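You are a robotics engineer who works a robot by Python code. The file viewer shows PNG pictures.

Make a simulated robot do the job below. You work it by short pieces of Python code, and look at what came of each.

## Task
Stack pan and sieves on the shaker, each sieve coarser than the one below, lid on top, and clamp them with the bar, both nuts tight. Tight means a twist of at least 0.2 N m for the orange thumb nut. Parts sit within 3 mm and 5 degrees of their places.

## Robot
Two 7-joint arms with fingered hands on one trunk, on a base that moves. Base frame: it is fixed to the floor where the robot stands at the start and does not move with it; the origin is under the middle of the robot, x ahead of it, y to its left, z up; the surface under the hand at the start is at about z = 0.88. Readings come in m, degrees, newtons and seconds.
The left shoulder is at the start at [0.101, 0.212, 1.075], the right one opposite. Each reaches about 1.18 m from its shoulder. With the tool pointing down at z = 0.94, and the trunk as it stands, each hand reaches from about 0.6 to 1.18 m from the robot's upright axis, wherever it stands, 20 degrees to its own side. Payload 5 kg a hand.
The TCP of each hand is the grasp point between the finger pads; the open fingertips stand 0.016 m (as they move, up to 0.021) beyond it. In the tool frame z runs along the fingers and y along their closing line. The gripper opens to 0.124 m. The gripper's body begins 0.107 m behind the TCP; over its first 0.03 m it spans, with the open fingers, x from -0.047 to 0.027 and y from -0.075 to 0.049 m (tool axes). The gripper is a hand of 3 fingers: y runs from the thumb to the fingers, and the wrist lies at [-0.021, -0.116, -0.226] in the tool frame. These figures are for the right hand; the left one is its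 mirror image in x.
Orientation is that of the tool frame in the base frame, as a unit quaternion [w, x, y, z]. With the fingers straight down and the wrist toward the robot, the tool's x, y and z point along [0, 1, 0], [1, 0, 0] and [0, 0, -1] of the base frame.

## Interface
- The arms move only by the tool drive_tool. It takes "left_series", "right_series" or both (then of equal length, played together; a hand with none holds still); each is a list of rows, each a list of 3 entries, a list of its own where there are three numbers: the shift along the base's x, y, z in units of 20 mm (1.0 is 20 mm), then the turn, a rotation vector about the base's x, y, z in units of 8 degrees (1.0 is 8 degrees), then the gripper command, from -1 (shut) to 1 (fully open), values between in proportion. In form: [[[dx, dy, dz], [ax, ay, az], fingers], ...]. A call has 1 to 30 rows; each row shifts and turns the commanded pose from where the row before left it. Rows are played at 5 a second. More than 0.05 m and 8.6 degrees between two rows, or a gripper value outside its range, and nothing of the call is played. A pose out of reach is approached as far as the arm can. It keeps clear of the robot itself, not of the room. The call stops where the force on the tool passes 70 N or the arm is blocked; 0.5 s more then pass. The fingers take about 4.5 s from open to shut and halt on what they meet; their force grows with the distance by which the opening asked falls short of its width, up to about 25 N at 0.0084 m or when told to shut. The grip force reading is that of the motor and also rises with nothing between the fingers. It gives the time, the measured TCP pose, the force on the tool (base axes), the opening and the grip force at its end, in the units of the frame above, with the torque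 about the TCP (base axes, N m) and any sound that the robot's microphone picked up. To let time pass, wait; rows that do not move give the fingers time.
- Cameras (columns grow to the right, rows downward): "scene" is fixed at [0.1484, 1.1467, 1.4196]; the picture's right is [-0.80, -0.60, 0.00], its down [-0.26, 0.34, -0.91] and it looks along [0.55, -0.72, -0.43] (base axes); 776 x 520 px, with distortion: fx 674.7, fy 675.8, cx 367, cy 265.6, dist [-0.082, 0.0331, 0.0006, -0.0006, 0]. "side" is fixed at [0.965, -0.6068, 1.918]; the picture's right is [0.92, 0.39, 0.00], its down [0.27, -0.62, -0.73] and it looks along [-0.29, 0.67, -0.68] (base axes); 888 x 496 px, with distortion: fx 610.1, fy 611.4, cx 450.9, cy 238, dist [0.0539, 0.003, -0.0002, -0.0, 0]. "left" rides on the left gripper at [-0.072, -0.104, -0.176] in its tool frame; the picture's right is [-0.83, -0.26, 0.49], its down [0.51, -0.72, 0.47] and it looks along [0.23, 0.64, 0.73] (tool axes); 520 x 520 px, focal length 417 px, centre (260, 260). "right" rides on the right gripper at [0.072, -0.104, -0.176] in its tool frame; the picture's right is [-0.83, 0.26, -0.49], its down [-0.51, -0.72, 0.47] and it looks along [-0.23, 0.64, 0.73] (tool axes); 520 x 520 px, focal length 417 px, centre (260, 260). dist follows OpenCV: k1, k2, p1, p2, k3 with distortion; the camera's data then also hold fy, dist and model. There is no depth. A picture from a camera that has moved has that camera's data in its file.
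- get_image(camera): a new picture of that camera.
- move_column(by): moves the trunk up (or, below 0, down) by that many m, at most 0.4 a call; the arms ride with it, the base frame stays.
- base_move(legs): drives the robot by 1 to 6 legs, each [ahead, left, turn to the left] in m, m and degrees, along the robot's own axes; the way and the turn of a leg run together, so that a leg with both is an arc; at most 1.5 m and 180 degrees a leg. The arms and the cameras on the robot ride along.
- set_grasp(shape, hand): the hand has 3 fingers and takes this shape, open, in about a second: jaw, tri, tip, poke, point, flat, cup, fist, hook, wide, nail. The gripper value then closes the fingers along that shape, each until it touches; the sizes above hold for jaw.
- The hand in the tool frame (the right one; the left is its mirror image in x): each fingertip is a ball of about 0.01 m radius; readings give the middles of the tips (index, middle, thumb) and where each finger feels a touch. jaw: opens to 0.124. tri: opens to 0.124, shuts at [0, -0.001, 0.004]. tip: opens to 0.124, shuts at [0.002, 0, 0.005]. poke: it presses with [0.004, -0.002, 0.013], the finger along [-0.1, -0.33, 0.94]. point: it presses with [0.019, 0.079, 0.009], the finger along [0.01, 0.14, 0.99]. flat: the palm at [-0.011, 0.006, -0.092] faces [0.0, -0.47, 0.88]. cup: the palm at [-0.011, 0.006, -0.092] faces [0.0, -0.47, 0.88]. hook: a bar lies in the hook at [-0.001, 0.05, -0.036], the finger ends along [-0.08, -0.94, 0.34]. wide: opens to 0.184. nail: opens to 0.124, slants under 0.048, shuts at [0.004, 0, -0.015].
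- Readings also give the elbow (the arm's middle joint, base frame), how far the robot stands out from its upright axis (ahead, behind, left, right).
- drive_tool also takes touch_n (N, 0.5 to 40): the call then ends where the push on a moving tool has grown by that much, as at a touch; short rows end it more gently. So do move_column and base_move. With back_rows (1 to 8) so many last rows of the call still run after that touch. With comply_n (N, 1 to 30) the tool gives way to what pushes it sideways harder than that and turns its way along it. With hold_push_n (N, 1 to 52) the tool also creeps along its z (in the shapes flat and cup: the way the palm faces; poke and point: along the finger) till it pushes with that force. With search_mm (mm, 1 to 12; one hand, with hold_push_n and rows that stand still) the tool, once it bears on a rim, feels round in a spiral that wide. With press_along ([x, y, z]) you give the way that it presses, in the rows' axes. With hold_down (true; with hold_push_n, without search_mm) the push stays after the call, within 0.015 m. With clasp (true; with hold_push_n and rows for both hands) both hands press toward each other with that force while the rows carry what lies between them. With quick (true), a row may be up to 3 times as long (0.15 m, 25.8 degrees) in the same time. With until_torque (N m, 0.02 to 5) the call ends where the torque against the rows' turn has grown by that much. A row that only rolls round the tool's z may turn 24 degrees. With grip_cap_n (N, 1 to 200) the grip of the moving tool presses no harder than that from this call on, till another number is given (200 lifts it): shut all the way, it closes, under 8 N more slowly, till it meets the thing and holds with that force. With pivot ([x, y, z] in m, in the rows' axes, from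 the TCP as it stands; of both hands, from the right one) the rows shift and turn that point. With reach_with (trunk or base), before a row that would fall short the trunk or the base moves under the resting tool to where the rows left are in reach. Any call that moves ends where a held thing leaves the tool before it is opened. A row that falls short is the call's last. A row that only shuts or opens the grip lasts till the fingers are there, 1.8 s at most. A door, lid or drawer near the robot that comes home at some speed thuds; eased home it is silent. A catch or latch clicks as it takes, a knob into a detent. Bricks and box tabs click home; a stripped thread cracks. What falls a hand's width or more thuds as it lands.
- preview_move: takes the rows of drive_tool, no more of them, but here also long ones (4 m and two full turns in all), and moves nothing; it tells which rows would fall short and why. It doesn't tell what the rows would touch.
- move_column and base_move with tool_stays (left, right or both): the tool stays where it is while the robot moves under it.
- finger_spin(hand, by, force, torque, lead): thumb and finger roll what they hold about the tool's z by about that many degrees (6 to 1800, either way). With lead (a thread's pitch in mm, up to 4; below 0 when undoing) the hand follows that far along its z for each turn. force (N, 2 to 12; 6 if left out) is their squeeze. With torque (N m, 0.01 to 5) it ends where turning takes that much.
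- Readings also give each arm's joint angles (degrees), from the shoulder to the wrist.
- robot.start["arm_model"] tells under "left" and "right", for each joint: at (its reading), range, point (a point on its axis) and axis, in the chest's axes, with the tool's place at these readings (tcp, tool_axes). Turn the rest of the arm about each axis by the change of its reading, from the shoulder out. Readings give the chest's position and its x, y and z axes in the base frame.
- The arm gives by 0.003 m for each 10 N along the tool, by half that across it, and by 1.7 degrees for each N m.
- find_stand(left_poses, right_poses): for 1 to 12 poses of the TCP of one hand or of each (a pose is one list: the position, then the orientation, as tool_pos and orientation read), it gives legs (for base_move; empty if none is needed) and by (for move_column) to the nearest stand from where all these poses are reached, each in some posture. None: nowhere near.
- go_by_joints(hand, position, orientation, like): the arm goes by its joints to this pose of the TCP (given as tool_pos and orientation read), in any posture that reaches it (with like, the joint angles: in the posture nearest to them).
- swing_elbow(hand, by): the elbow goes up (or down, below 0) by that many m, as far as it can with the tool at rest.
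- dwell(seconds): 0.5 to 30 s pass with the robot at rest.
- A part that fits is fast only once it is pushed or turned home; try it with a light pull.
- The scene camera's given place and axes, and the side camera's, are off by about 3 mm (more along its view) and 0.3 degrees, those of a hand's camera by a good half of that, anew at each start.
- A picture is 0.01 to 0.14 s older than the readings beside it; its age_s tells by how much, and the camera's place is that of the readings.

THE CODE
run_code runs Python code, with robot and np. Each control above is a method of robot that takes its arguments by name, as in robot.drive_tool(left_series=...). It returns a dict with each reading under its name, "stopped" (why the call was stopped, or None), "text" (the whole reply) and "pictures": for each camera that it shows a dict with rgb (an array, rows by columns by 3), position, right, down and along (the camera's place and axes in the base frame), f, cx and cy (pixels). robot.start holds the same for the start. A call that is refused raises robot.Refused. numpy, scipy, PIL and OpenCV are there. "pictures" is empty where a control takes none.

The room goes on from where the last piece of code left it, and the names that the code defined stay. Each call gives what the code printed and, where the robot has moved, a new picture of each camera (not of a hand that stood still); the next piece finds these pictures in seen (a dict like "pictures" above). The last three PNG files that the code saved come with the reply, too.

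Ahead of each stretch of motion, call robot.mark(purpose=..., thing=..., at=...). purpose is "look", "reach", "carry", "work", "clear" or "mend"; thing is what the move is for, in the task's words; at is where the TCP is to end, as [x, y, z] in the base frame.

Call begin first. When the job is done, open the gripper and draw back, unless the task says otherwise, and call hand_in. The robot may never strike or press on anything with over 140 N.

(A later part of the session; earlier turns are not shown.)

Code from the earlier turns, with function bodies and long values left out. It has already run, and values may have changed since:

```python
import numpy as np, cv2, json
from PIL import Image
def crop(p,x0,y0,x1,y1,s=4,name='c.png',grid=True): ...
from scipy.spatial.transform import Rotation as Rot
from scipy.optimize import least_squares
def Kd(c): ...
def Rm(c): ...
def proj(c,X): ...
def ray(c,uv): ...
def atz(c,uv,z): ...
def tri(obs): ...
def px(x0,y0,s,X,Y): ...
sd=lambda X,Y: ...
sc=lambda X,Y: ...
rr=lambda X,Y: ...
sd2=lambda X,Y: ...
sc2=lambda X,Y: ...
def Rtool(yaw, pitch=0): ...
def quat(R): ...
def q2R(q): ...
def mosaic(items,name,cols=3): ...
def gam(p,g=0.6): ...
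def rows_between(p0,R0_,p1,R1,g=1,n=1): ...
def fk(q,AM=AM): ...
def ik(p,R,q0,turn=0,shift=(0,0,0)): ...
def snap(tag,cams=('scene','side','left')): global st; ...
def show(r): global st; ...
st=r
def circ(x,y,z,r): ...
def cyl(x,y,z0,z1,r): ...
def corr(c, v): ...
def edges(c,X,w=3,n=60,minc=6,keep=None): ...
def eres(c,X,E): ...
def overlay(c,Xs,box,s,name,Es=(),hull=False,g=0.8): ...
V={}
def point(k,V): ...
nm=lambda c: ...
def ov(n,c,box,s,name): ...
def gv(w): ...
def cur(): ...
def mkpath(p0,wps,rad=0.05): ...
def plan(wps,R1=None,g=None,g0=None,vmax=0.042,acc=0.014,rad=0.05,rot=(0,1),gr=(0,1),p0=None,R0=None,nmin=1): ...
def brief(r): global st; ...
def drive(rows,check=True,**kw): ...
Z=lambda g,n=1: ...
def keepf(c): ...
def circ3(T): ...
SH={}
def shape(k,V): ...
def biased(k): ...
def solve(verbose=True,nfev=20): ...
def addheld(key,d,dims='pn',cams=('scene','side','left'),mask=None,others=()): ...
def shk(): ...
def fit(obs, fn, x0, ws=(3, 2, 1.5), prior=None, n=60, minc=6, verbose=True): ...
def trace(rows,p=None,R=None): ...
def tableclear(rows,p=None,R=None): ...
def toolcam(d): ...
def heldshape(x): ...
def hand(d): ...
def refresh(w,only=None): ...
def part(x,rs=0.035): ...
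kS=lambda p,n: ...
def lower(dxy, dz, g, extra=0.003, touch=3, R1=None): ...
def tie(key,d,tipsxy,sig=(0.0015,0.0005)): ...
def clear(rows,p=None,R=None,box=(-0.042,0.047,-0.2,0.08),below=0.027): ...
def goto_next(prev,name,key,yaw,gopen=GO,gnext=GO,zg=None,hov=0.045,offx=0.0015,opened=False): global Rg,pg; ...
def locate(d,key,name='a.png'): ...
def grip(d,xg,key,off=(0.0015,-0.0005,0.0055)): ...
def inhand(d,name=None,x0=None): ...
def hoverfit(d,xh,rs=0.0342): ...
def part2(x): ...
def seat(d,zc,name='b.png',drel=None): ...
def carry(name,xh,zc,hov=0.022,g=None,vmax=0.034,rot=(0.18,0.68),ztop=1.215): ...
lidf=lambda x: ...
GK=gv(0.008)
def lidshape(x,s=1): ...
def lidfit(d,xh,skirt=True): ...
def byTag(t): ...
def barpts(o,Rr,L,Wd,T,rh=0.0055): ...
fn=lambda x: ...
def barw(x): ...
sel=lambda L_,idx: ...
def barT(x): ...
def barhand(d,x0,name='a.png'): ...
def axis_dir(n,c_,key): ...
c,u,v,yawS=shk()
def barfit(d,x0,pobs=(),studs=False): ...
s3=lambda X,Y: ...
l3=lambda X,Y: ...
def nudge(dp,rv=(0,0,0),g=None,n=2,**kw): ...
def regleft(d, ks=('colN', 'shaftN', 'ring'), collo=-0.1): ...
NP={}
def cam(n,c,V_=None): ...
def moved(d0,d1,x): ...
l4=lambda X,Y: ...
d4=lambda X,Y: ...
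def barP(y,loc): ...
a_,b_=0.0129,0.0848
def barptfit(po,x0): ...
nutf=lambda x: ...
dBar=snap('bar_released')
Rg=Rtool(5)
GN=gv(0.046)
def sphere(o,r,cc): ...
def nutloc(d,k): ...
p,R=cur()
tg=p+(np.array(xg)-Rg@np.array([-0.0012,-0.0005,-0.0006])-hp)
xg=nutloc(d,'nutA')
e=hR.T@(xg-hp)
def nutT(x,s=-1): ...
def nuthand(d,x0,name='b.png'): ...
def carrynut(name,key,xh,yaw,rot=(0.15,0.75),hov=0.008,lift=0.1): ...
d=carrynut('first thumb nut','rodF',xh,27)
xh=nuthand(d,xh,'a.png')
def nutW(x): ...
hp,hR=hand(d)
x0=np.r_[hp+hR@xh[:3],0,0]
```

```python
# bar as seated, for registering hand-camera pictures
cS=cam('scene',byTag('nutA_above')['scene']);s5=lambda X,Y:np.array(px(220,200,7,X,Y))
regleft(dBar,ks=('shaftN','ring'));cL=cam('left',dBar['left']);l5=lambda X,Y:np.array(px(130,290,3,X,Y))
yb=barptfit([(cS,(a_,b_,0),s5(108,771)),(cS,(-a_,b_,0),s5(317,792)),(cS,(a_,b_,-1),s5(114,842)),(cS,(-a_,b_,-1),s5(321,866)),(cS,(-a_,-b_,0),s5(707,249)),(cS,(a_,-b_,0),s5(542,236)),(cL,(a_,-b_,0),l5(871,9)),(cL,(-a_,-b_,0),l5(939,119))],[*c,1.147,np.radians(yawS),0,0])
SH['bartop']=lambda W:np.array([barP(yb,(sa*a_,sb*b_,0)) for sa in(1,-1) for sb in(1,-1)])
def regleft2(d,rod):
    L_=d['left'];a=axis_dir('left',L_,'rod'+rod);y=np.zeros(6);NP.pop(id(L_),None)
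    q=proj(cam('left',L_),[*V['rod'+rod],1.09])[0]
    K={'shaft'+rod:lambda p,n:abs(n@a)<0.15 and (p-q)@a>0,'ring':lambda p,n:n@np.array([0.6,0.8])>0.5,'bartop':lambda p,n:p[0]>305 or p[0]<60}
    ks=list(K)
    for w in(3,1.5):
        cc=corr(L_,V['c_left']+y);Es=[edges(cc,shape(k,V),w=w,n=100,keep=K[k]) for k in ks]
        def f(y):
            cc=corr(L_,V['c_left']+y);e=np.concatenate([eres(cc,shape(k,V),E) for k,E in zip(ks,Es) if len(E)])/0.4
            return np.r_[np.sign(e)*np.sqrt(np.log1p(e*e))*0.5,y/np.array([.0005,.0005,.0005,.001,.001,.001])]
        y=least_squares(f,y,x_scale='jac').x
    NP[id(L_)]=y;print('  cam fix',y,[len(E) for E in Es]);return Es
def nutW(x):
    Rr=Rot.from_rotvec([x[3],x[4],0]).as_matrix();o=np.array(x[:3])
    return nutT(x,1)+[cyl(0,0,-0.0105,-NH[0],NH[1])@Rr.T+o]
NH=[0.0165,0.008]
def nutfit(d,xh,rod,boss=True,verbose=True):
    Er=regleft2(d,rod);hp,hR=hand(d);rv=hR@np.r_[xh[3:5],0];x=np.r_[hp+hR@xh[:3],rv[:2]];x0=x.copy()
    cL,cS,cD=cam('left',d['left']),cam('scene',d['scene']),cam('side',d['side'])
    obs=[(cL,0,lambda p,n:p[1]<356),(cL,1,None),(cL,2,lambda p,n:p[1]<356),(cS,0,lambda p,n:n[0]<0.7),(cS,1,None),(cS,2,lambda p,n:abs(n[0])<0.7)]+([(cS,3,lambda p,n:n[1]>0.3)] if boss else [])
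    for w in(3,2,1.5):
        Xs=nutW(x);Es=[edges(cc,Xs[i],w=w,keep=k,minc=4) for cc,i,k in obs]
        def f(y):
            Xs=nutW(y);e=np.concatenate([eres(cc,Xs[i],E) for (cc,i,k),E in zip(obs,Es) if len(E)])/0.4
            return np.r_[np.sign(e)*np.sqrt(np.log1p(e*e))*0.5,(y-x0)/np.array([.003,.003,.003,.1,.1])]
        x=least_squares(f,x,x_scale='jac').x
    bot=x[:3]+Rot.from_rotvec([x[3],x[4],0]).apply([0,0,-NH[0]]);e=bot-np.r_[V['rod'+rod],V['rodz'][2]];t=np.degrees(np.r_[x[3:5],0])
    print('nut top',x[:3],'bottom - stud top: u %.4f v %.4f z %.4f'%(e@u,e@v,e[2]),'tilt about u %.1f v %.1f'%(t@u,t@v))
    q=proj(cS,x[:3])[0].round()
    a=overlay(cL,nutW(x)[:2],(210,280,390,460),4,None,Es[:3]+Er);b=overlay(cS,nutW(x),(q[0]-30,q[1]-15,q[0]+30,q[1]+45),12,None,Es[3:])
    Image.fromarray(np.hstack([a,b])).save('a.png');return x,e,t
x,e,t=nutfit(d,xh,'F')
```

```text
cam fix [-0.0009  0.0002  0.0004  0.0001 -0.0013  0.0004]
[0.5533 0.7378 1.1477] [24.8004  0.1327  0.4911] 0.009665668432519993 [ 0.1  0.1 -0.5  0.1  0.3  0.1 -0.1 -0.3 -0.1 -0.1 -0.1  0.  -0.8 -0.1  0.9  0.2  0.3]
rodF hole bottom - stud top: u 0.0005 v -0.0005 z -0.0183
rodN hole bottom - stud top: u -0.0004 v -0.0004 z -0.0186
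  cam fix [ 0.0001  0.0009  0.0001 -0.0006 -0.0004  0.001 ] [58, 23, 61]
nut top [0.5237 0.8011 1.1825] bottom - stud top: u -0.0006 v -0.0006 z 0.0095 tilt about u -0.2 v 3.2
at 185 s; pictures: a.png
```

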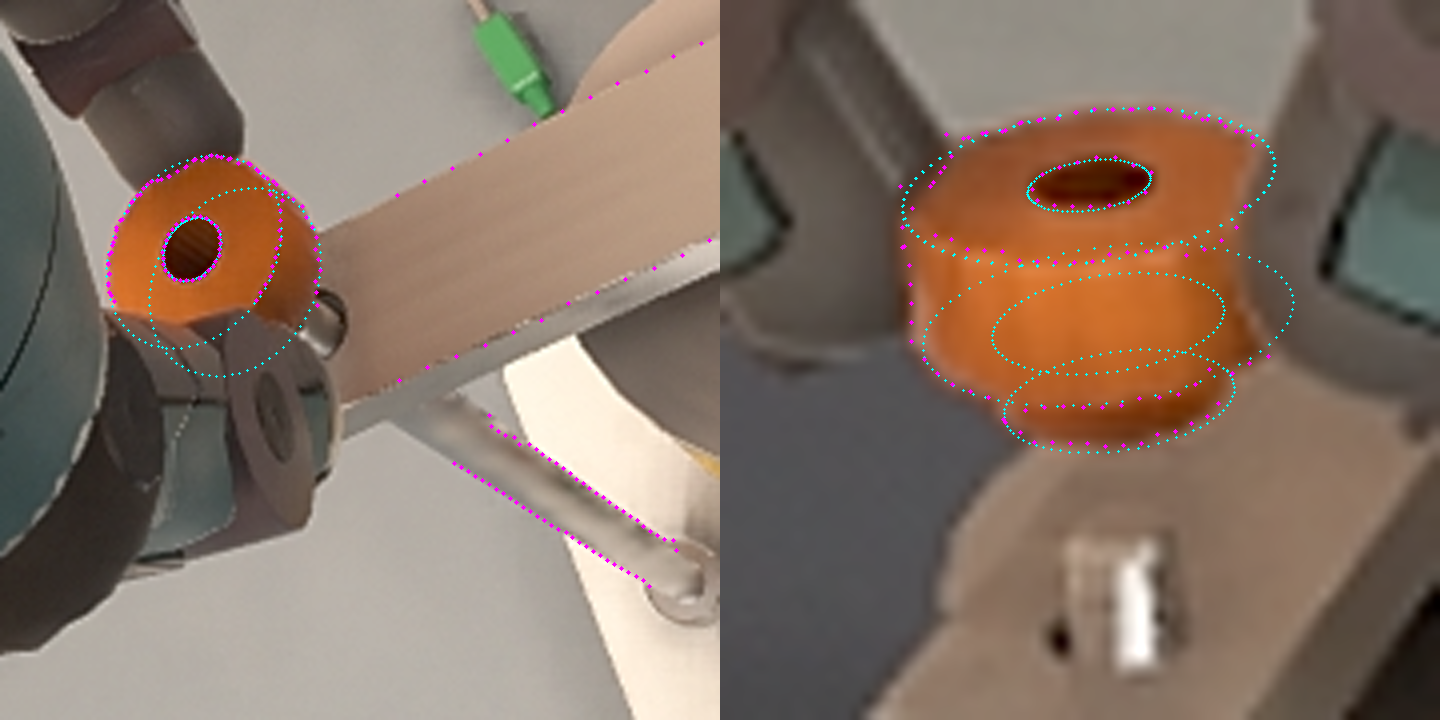

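```python
NH[0]=0.016
nudge(-0.0002*u+0.0004*v+[0,0,-0.0068],-3.0*v,GK,n=3);d=snap('nutA_hover2');xh=nuthand(d,xh,'b.png');x,e,t=nutfit(d,xh,'F')
```

```text
t 186.3 p [0.5227, 0.8018, 1.1735] yaw 27.2 z [ 0.053  0.022 -0.998] F [-0.2, -0.9, 0.2] T [0.0, 0.0, 0.0] w 0.0227 f 9.5 stopped None
  tips [[-0.0026, 0.0212, 0.0053], [0.013, -0.0017, -0.071], [-0.0015, -0.0205, 0.0027]] q [-20.1, 75.2, 118.4, 79.4, 59.5, -105.1, -0.6] el [0.1771, 0.6098, 1.0367]
  > left_touch: [[-0.002, 0.0138, 0.0053], -, [-0.0003, -0.0115, 0.0032]]
  > left joints allow a turn about the tool's z of: [50.0, -60.0]
fit [-0.0013  0.001  -0.0003  0.0548 -0.0236] +- [0.0003 0.0004 0.0006 0.0158 0.015 ] n [[35, 31, 37]] med [[0.35, 0.24, 0.2]]
  tilt [ 3.1372 -1.3508]
  cam fix [-0.0004 -0.0003 -0.0001  0.001  -0.0001  0.0004] [60, 19, 60]
nut top [0.5233 0.8011 1.1755] bottom - stud top: u -0.0004 v -0.0004 z 0.0030 tilt about u 0.3 v 1.1
at 186 s; pictures: scene, left, side, b.png, a.png
```

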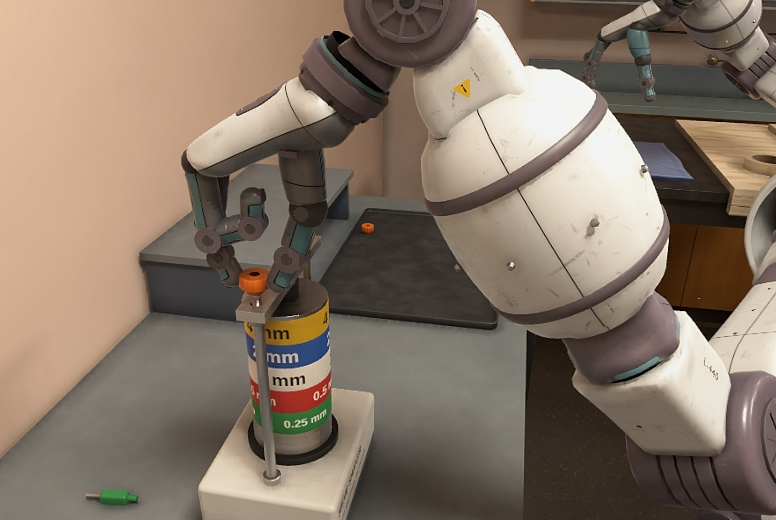

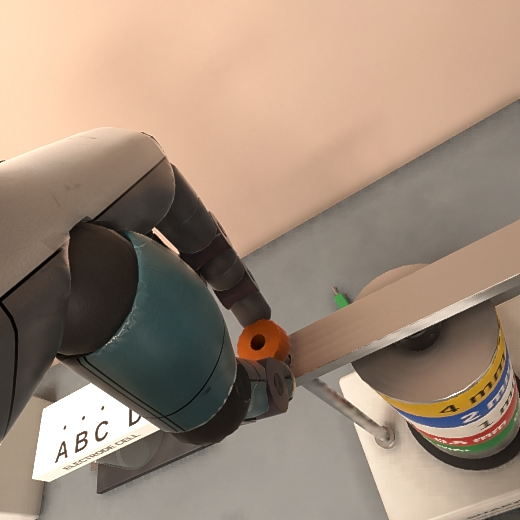

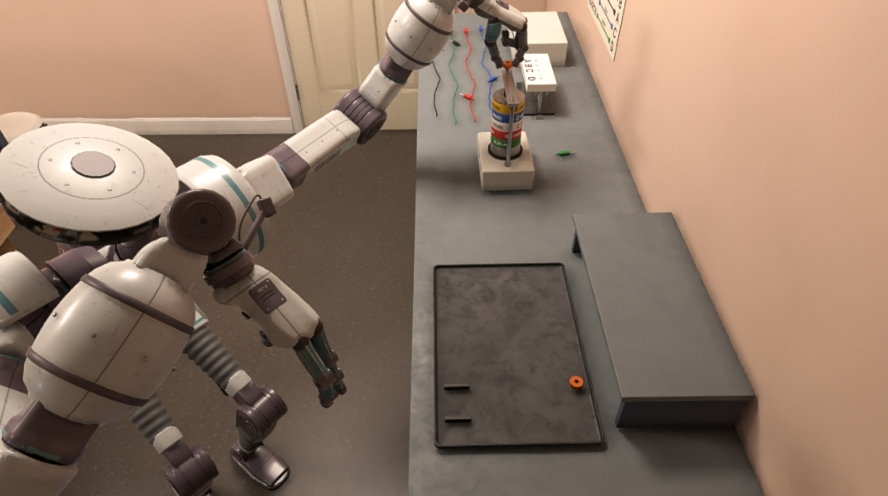

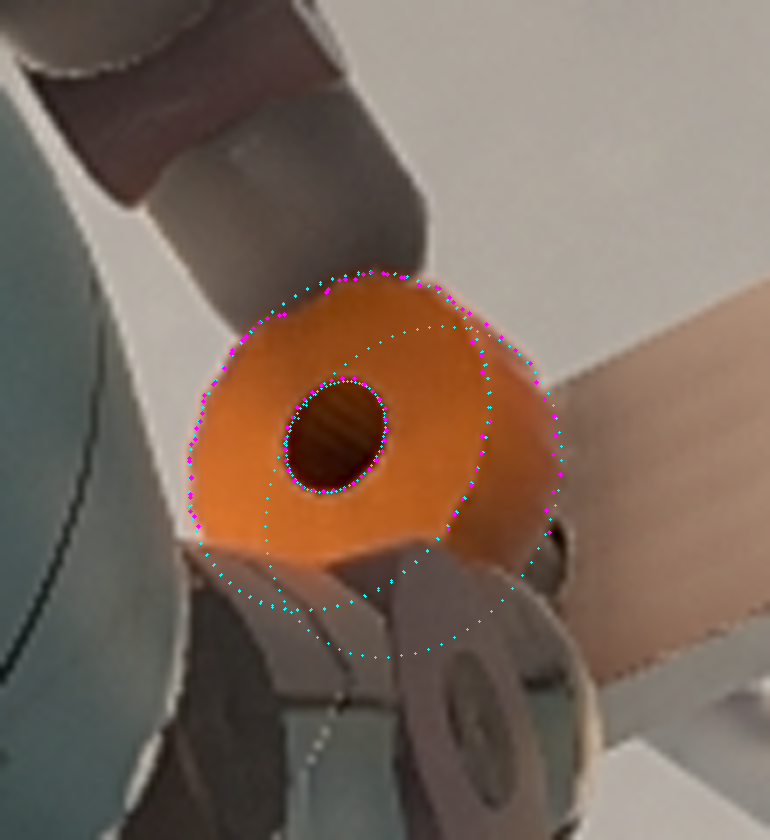

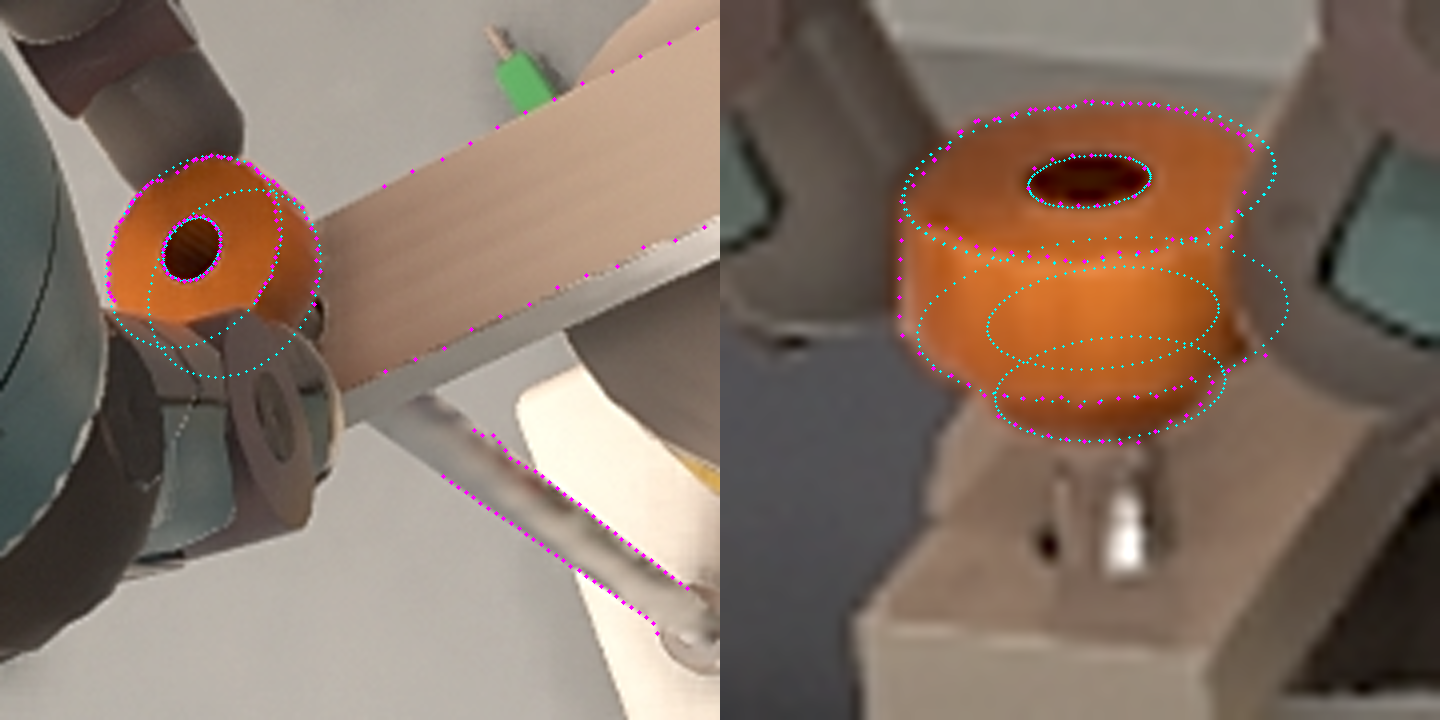

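```python
dl=0.0001*u+0.0002*v
rows=[[[dl[0]/0.02,dl[1]/0.02,-0.075],[0,0,0],GK]]+[[[0,0,-0.04],[0,0,0],GK]]*10
z0=st['left_tool_pos'][2];drive(rows,check=False,touch_n=2.5);print(z0-st['left_tool_pos'][2]);d=snap('nutA_on');xh=nuthand(d,xh,'b.png');x,e,t=nutfit(d,xh,'F')
```

```text
t 188.7 p [0.5237, 0.8012, 1.1669] yaw 27.2 z [ 0.052  0.02  -0.998] F [-0.6, 1.2, 0.5] T [-0.02, 0.02, 0.02] w 0.0243 f 9.8 stopped stopped in row 10 (left hand): the force on the tool changed by as much as was asked; the commanded pose now lies on the row's line, as far along as the tool got
  tips [[-0.0026, 0.0212, 0.0053], [0.013, -0.0017, -0.071], [0.0006, -0.0201, 0.0023]] q [-19.9, 74.5, 117.4, 79.9, 60.1, -104.5, -0.3] el [0.1708, 0.6104, 1.0375]
  > left_touch: [[-0.0012, 0.0141, 0.0037], -, [0.0006, -0.012, 0.0031]]
  > left joints allow a turn about the tool's z of: [50.0, -60.0]
  > stopped in row 10 (left hand): the force on the tool changed by as much as was asked; the commanded pose now lies on the row's line, as far along as the tool got
0.006599999999999939
fit [-0.0011  0.0011 -0.0003  0.0712 -0.0354] +- [0.0002 0.0004 0.0006 0.0153 0.0135] n [[34, 31, 37]] med [[0.14, 0.2, 0.24]]
  tilt [ 4.0803 -2.0302]
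  cam fix [ 0.0006  0.      0.0006  0.0012  0.     -0.0016] [59, 20, 58]
nut top [0.5236 0.8015 1.1683] bottom - stud top: u -0.0003 v -0.0004 z -0.0042 tilt about u -0.8 v 2.3
at 189 s; pictures: scene, left, side, b.png, a.png
```

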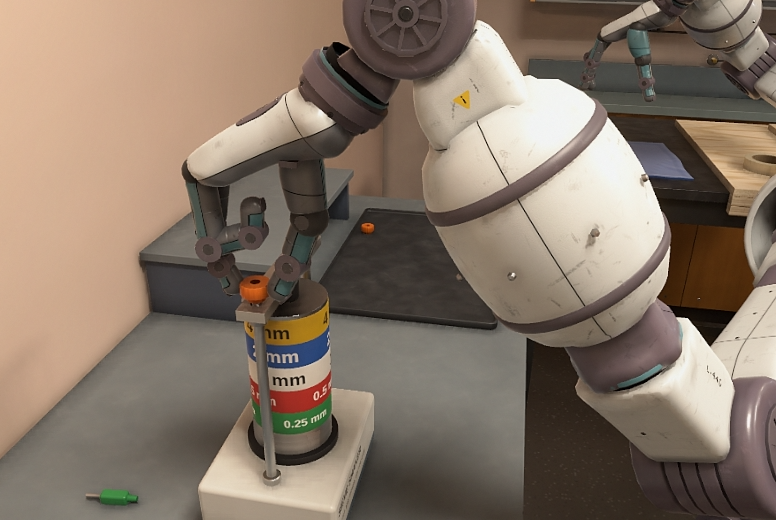

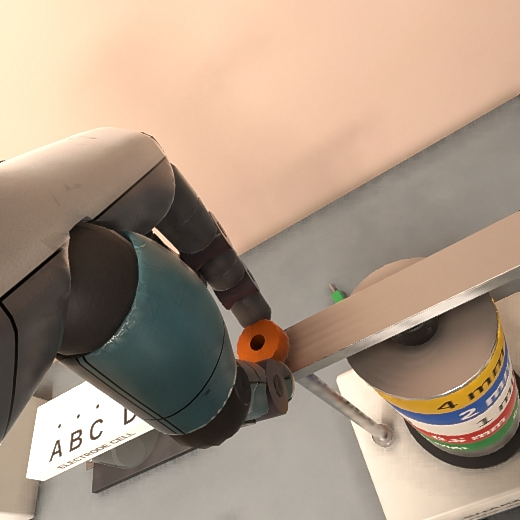

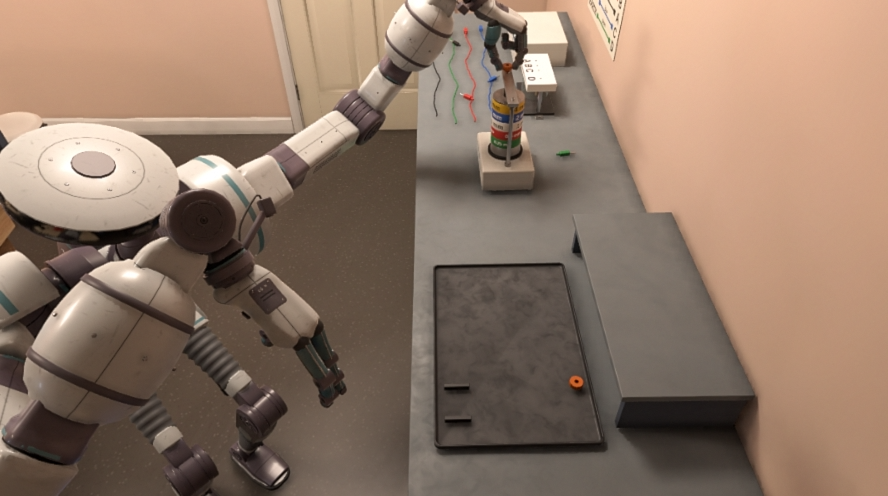

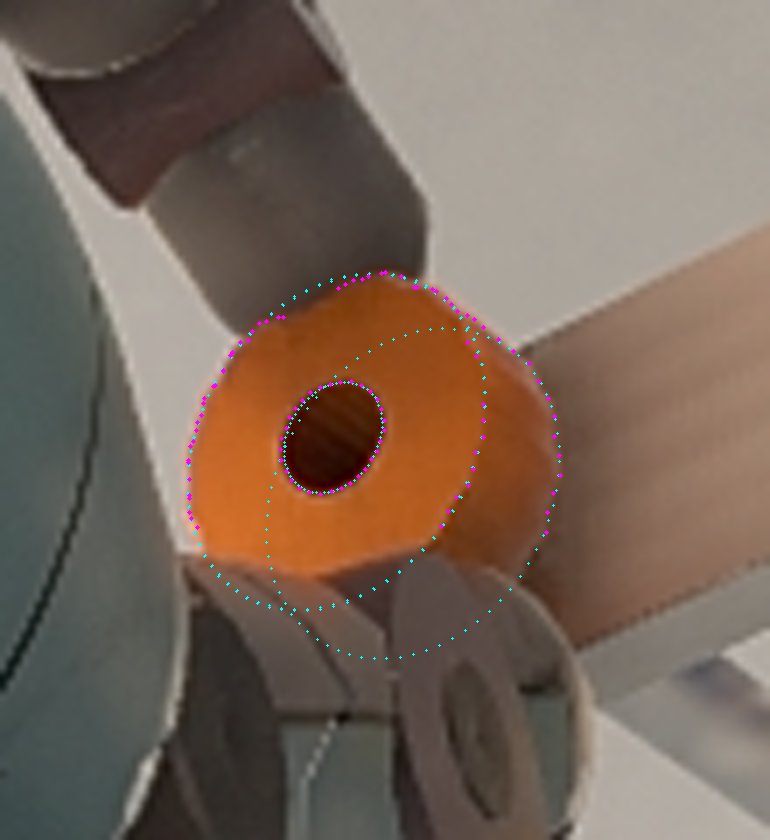

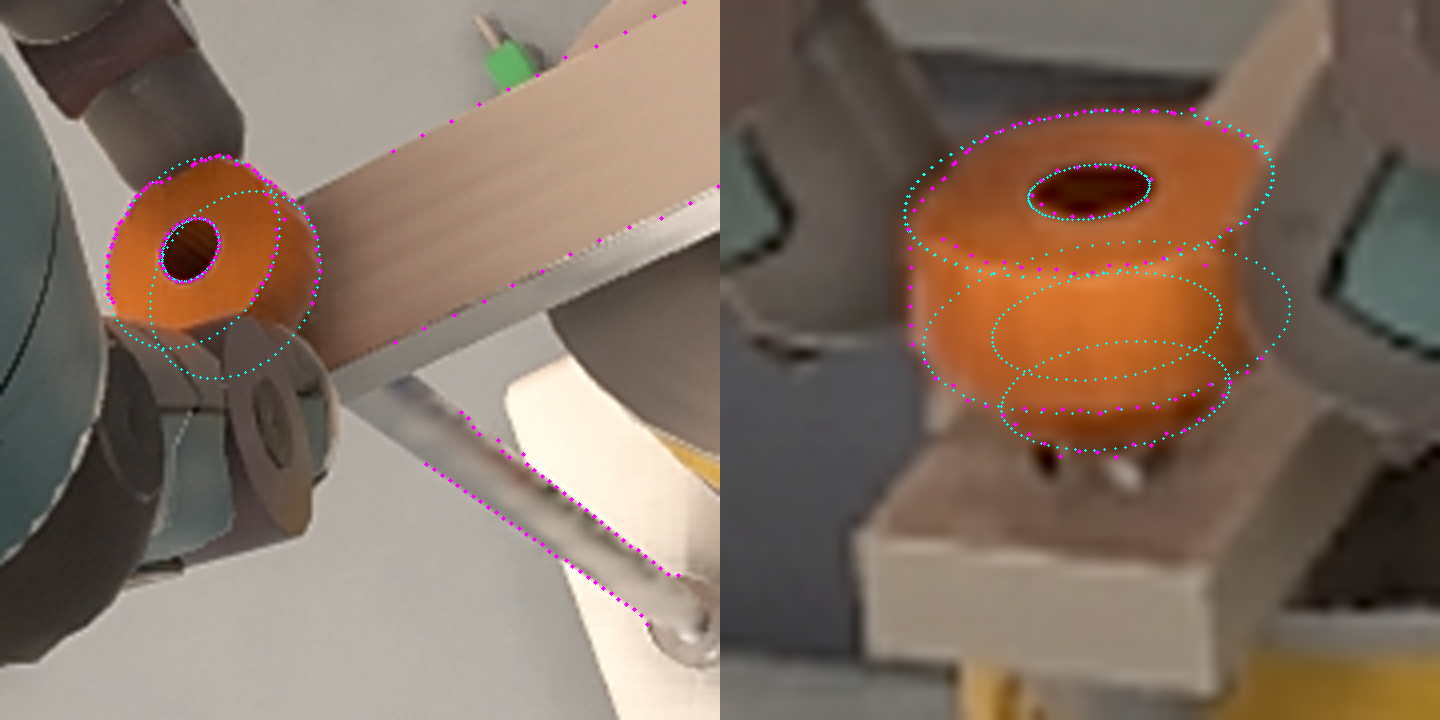

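```python
p,R=cur();robot.mark(purpose='work',thing='first thumb nut',at=(p-[0,0,0.0045]).tolist())
brief(robot.finger_spin(hand='left',by=360,force=6,torque=0.08,lead=1.25));d=snap('nutA_spin1');xh=nuthand(d,xh,'b.png');x,e,t=nutfit(d,xh,'F')
```

```text
t 211.1 p [0.5224, 0.8026, 1.1658] yaw 27.2 z [ 0.053  0.022 -0.998] F [-0.4, -0.5, 0.3] T [-0.01, -0.02, -0.03] w 0.0326 f 0.0 stopped None
  tips [[-0.0033, 0.0248, 0.0047], [0.0132, -0.0036, -0.0615], [0.0012, -0.024, 0.0032]] q [-19.9, 74.4, 117.3, 80.0, 60.1, -104.4, -0.3] el [0.1733, 0.6096, 1.0354]
  > fingers rolled: 358.0
  > strokes: 11
fit [-0.0015  0.0004 -0.0001  0.0874 -0.028 ] +- [0.0002 0.0004 0.0006 0.0157 0.0147] n [[36, 31, 41]] med [[0.27, 0.18, 0.21]]
  tilt [ 5.005  -1.6055]
  cam fix [ 0.0005  0.0001  0.0003  0.0009  0.0001 -0.0007] [58, 19, 58]
nut top [0.5234 0.8016 1.1665] bottom - stud top: u -0.0003 v -0.0002 z -0.0060 tilt about u -0.9 v 2.3
at 211 s; pictures: scene, left, side, b.png, a.png
```

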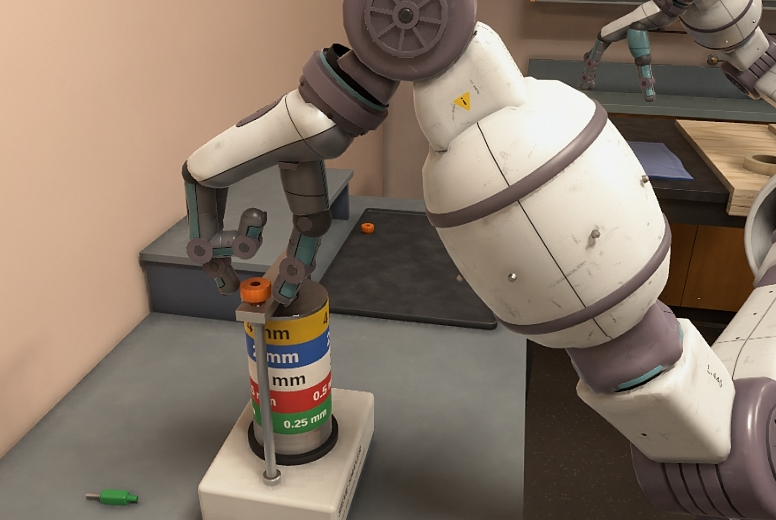

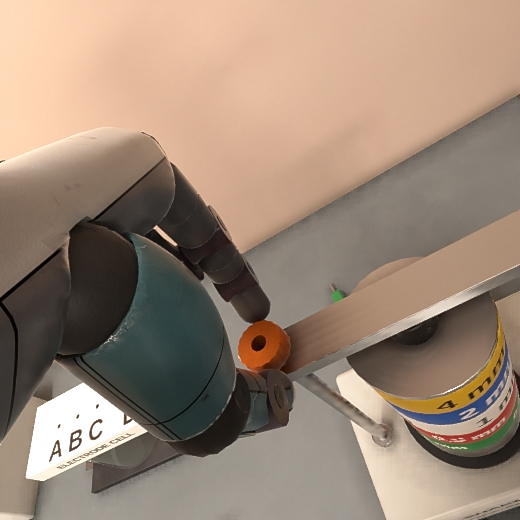

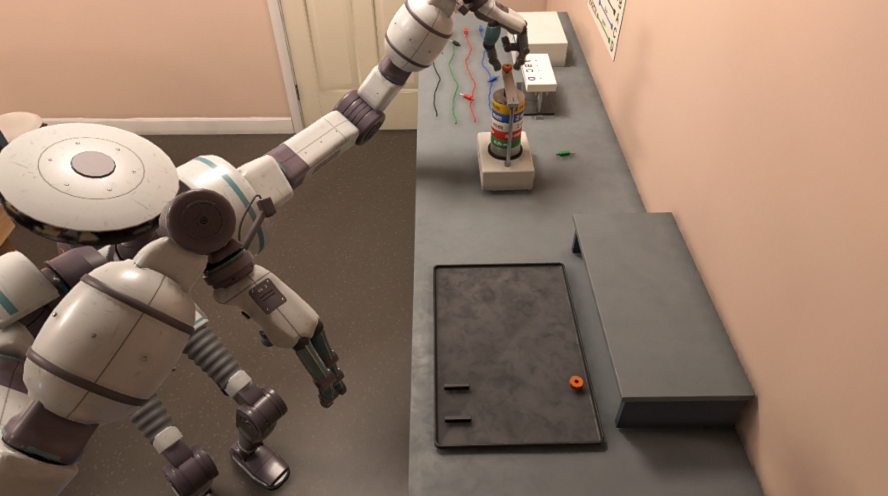

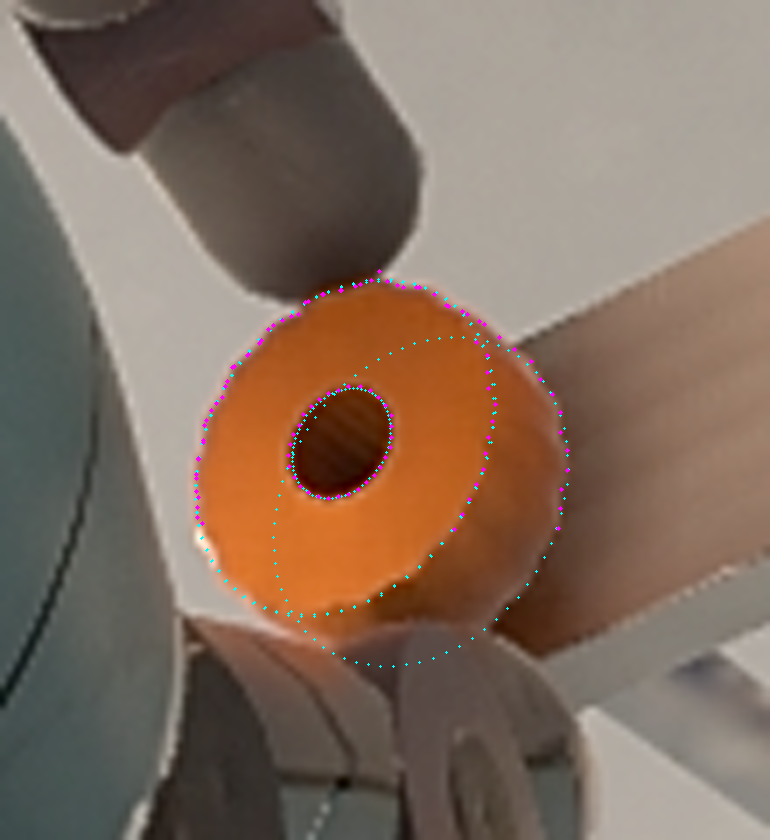

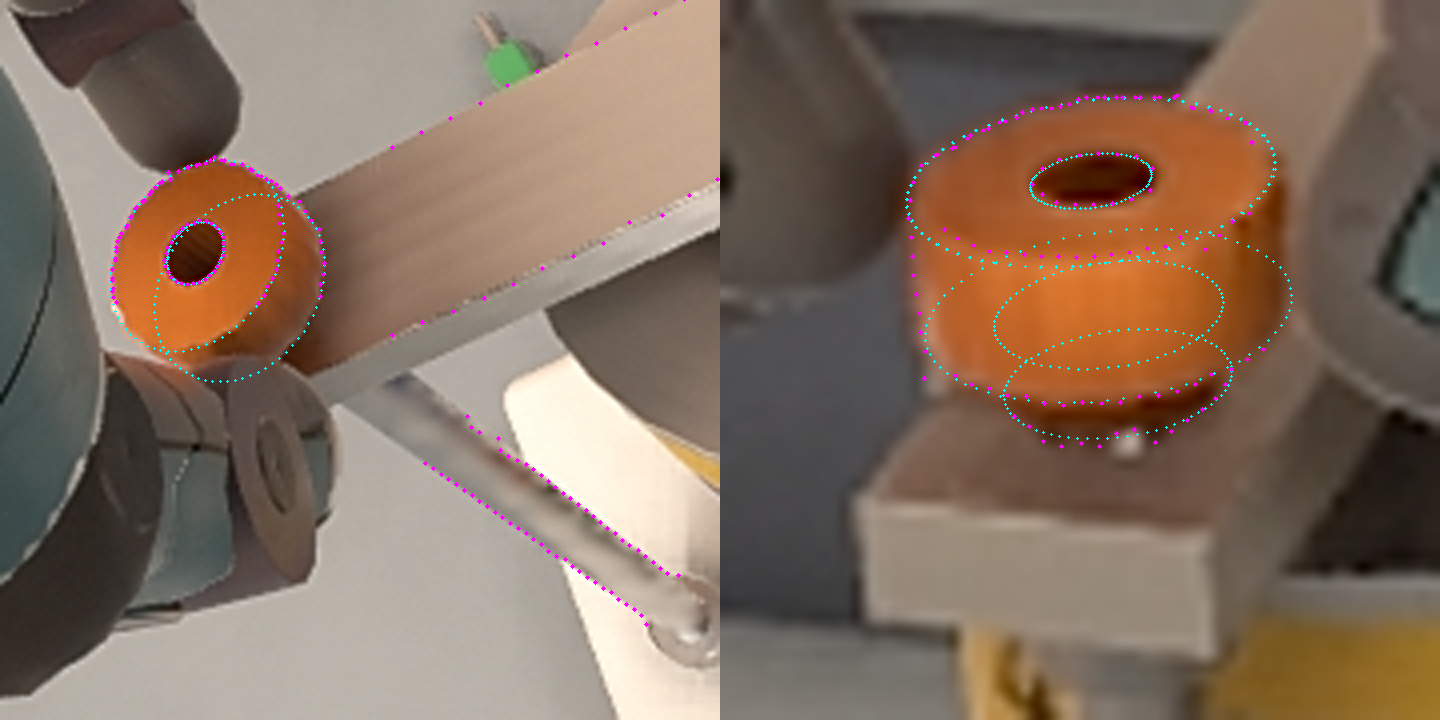

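```python
brief(robot.finger_spin(hand='left',by=1100,force=7,torque=0.3,lead=1.25));d=snap('nutA_spin2');xh=nuthand(d,xh,'b.png');x,e,t=nutfit(d,xh,'F',boss=False)
```

```text
t 287.5 p [0.5195, 0.7986, 1.171] yaw -3.2 z [ 0.063  0.015 -0.998] F [-0.1, 0.2, -0.4] T [-0.06, 0.01, -0.04] w 0.0315 f 0.0 stopped None
  tips [[-0.0022, 0.0251, 0.0045], [0.012, -0.0058, -0.058], [-0.0011, -0.0255, 0.003]] q [8.6, 80.4, 102.8, 68.4, 63.8, -114.8, -31.0] el [0.2357, 0.6001, 1.0381]
  > left_mean force: [-1.02, -0.79, 1.18]
  > fingers rolled: 1027.0
  > strokes: 26
fit [ 0.0002 -0.001   0.0004  0.1345 -0.0691] +- [0.0003 0.0004 0.0007 0.0166 0.0168] n [[30, 30, 37]] med [[0.33, 0.28, 0.34]]
  tilt [ 7.7067 -3.9584]
  cam fix [-0.     -0.0004 -0.0006 -0.0001  0.0008 -0.0009] [61, 33, 70]
nut top [0.5203 0.8    1.1681] bottom - stud top: u -0.0046 v -0.0003 z -0.0043 tilt about u -0.5 v 4.8
at 288 s; pictures: scene, left, side, b.png, a.png
```

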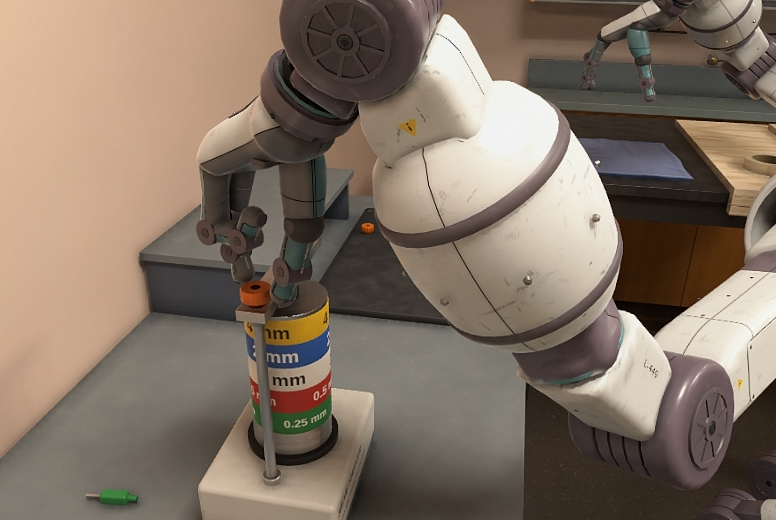

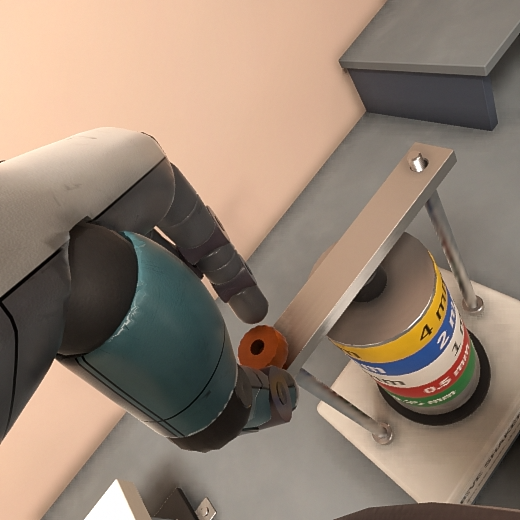

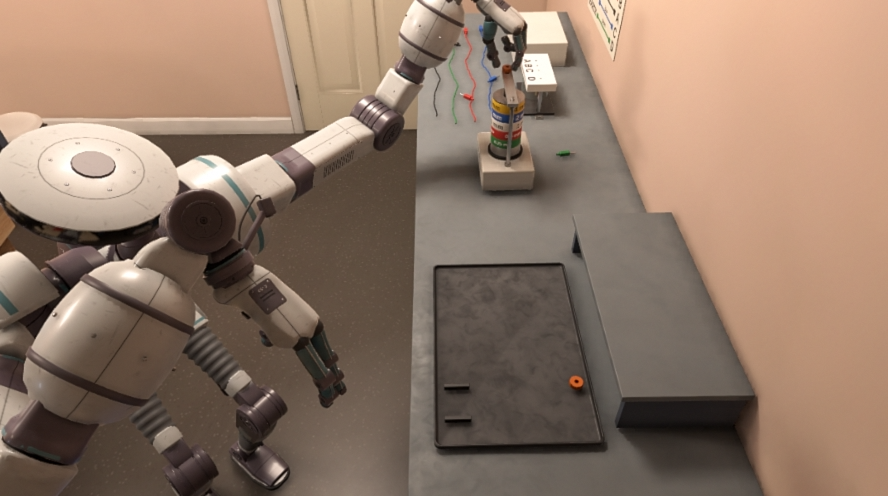

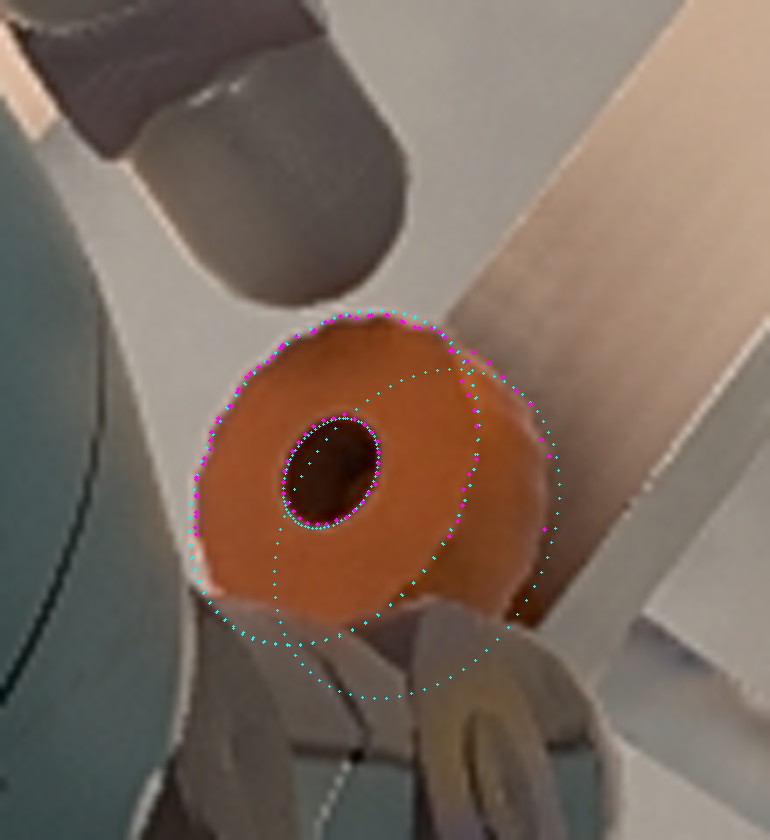

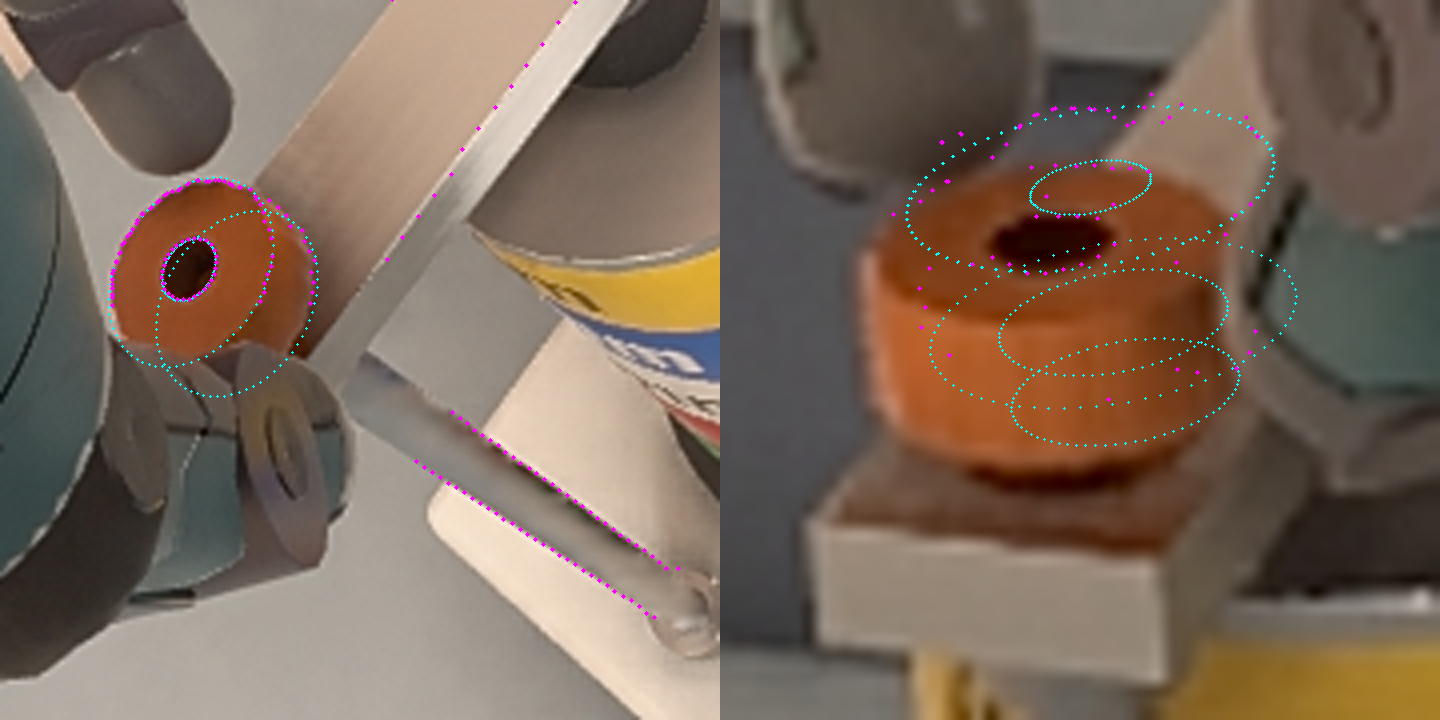

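```python
print(st['text']);print([k for k in st if not k.startswith(('left','right'))])
hp,hR=hand(d);xh2=np.r_[hR.T@(np.r_[V['rodF'],1.1638]-hp),0,0]
def nutseat(d,rod,z=1.1638,left=True,name='a.png',kS=None):
    cS=cam('scene',d['scene']);x=np.array([*V['rod'+rod],z,0,0]);x0=x.copy()
    obs=[(cS,0,kS or (lambda p,n:n[0]<0.6)),(cS,1,None)]
    if left:
        regleft2(d,rod);cL=cam('left',d['left']);obs+=[(cL,0,lambda p,n:p[1]<360),(cL,1,None),(cL,2,lambda p,n:p[1]<360)]
    for w in(3,2,1.5):
        Xs=nutW(x);Es=[edges(cc,Xs[i],w=w,keep=k,minc=4) for cc,i,k in obs]
        def f(y):
            Xs=nutW(y);e=np.concatenate([eres(cc,Xs[i],E) for (cc,i,k),E in zip(obs,Es) if len(E)])/0.4
            return np.r_[np.sign(e)*np.sqrt(np.log1p(e*e))*0.5,(y-x0)/np.array([.0005,.0005,.003,.03,.03])]
        x=least_squares(f,x,x_scale='jac').x
    print('nut top z %.4f'%x[2],'off',x[:2]-x0[:2],'tilt',np.degrees(x[3:]))
    q=proj(cS,x[:3])[0].round()
    if name: overlay(cS,nutW(x)+[shape('bartop',V)],(q[0]-30,q[1]-15,q[0]+30,q[1]+45),12,name,Es[:2])
    return x
xn=nutseat(d,'F')
overlay(cam('left',d['left']),[shape('bartop',V),shape('studN',V),shape('ring',V)]+nutW(xn)[:2],(220,120,520,450),3.5,'b.png')
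print(hR.T@(xn[:3]-hp))
```

```text
time_s: 287.5
left_tool_pos: [0.5195, 0.7986, 1.171]
left_orientation: [0.016, 0.726, 0.687, 0.028]
left_ft_force: [-0.1, 0.2, -0.4]
left_mean force: [-1.02, -0.79, 1.18]
left_ft_torque: [-0.06, 0.01, -0.04]
left_gripper_width: 0.0315
left_finger_force: 0.0
left_shape: tip
left_fingertips: [[-0.0022, 0.0251, 0.0045], [0.012, -0.0058, -0.058], [-0.0011, -0.0255, 0.003]]
left_joint angles: [8.6, 80.4, 102.8, 68.4, 63.8, -114.8, -31.0]
left_elbow: [0.2357, 0.6001, 1.0381]
right_tool_pos: [0.5541, -0.2033, 1.1751]
right_orientation: [0.0, 0.799, 0.601, 0.0]
right_ft_force: [0.0, -0.1, 0.8]
right_mean force: [0.08, -0.06, 0.0]
right_ft_torque: [0.01, -0.01, 0.02]
right_gripper_width: 0.1237
right_finger_force: 0.0
right_shape: jaw
right_fingertips: [[0.009, 0.0715, 0.0038], [-0.0159, 0.0721, 0.0056], [0.0002, -0.0714, 0.0019]]
right_joint angles: [140.6, 27.9, -59.9, 117.4, -100.7, 115.4, -98.3]
right_elbow: [0.3617, -0.5796, 1.196]
trunk travel left (down, up): [-0.264, 0.3]
robot x, y, heading: [-0.0248, -0.0422, -15.9]
stands out: [0.697, 0.299, 1.014, 0.496]
chest position: [0.0562, -0.0657, 1.0868]
chest axes: [[0.7701, -0.2226, -0.5978], [0.2777, 0.9607, 0.0], [0.5743, -0.166, 0.8017]]
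fingers rolled: 1027.0
strokes: 26
['stopped', 'text', 'time_s', 'trunk travel left (down, up)', 'robot x, y, heading', 'stands out', 'chest position', 'chest axes', 'fingers rolled', 'strokes', 'pictures']
  cam fix [-0.     -0.0004 -0.0006 -0.0001  0.0008 -0.0009] [61, 33, 70]
nut top z 1.1634 off [0.0004 0.0003] tilt [-1.154   1.7067]
[0.0026 0.0031 0.0071]
at 288 s; pictures: a.png, b.png
```

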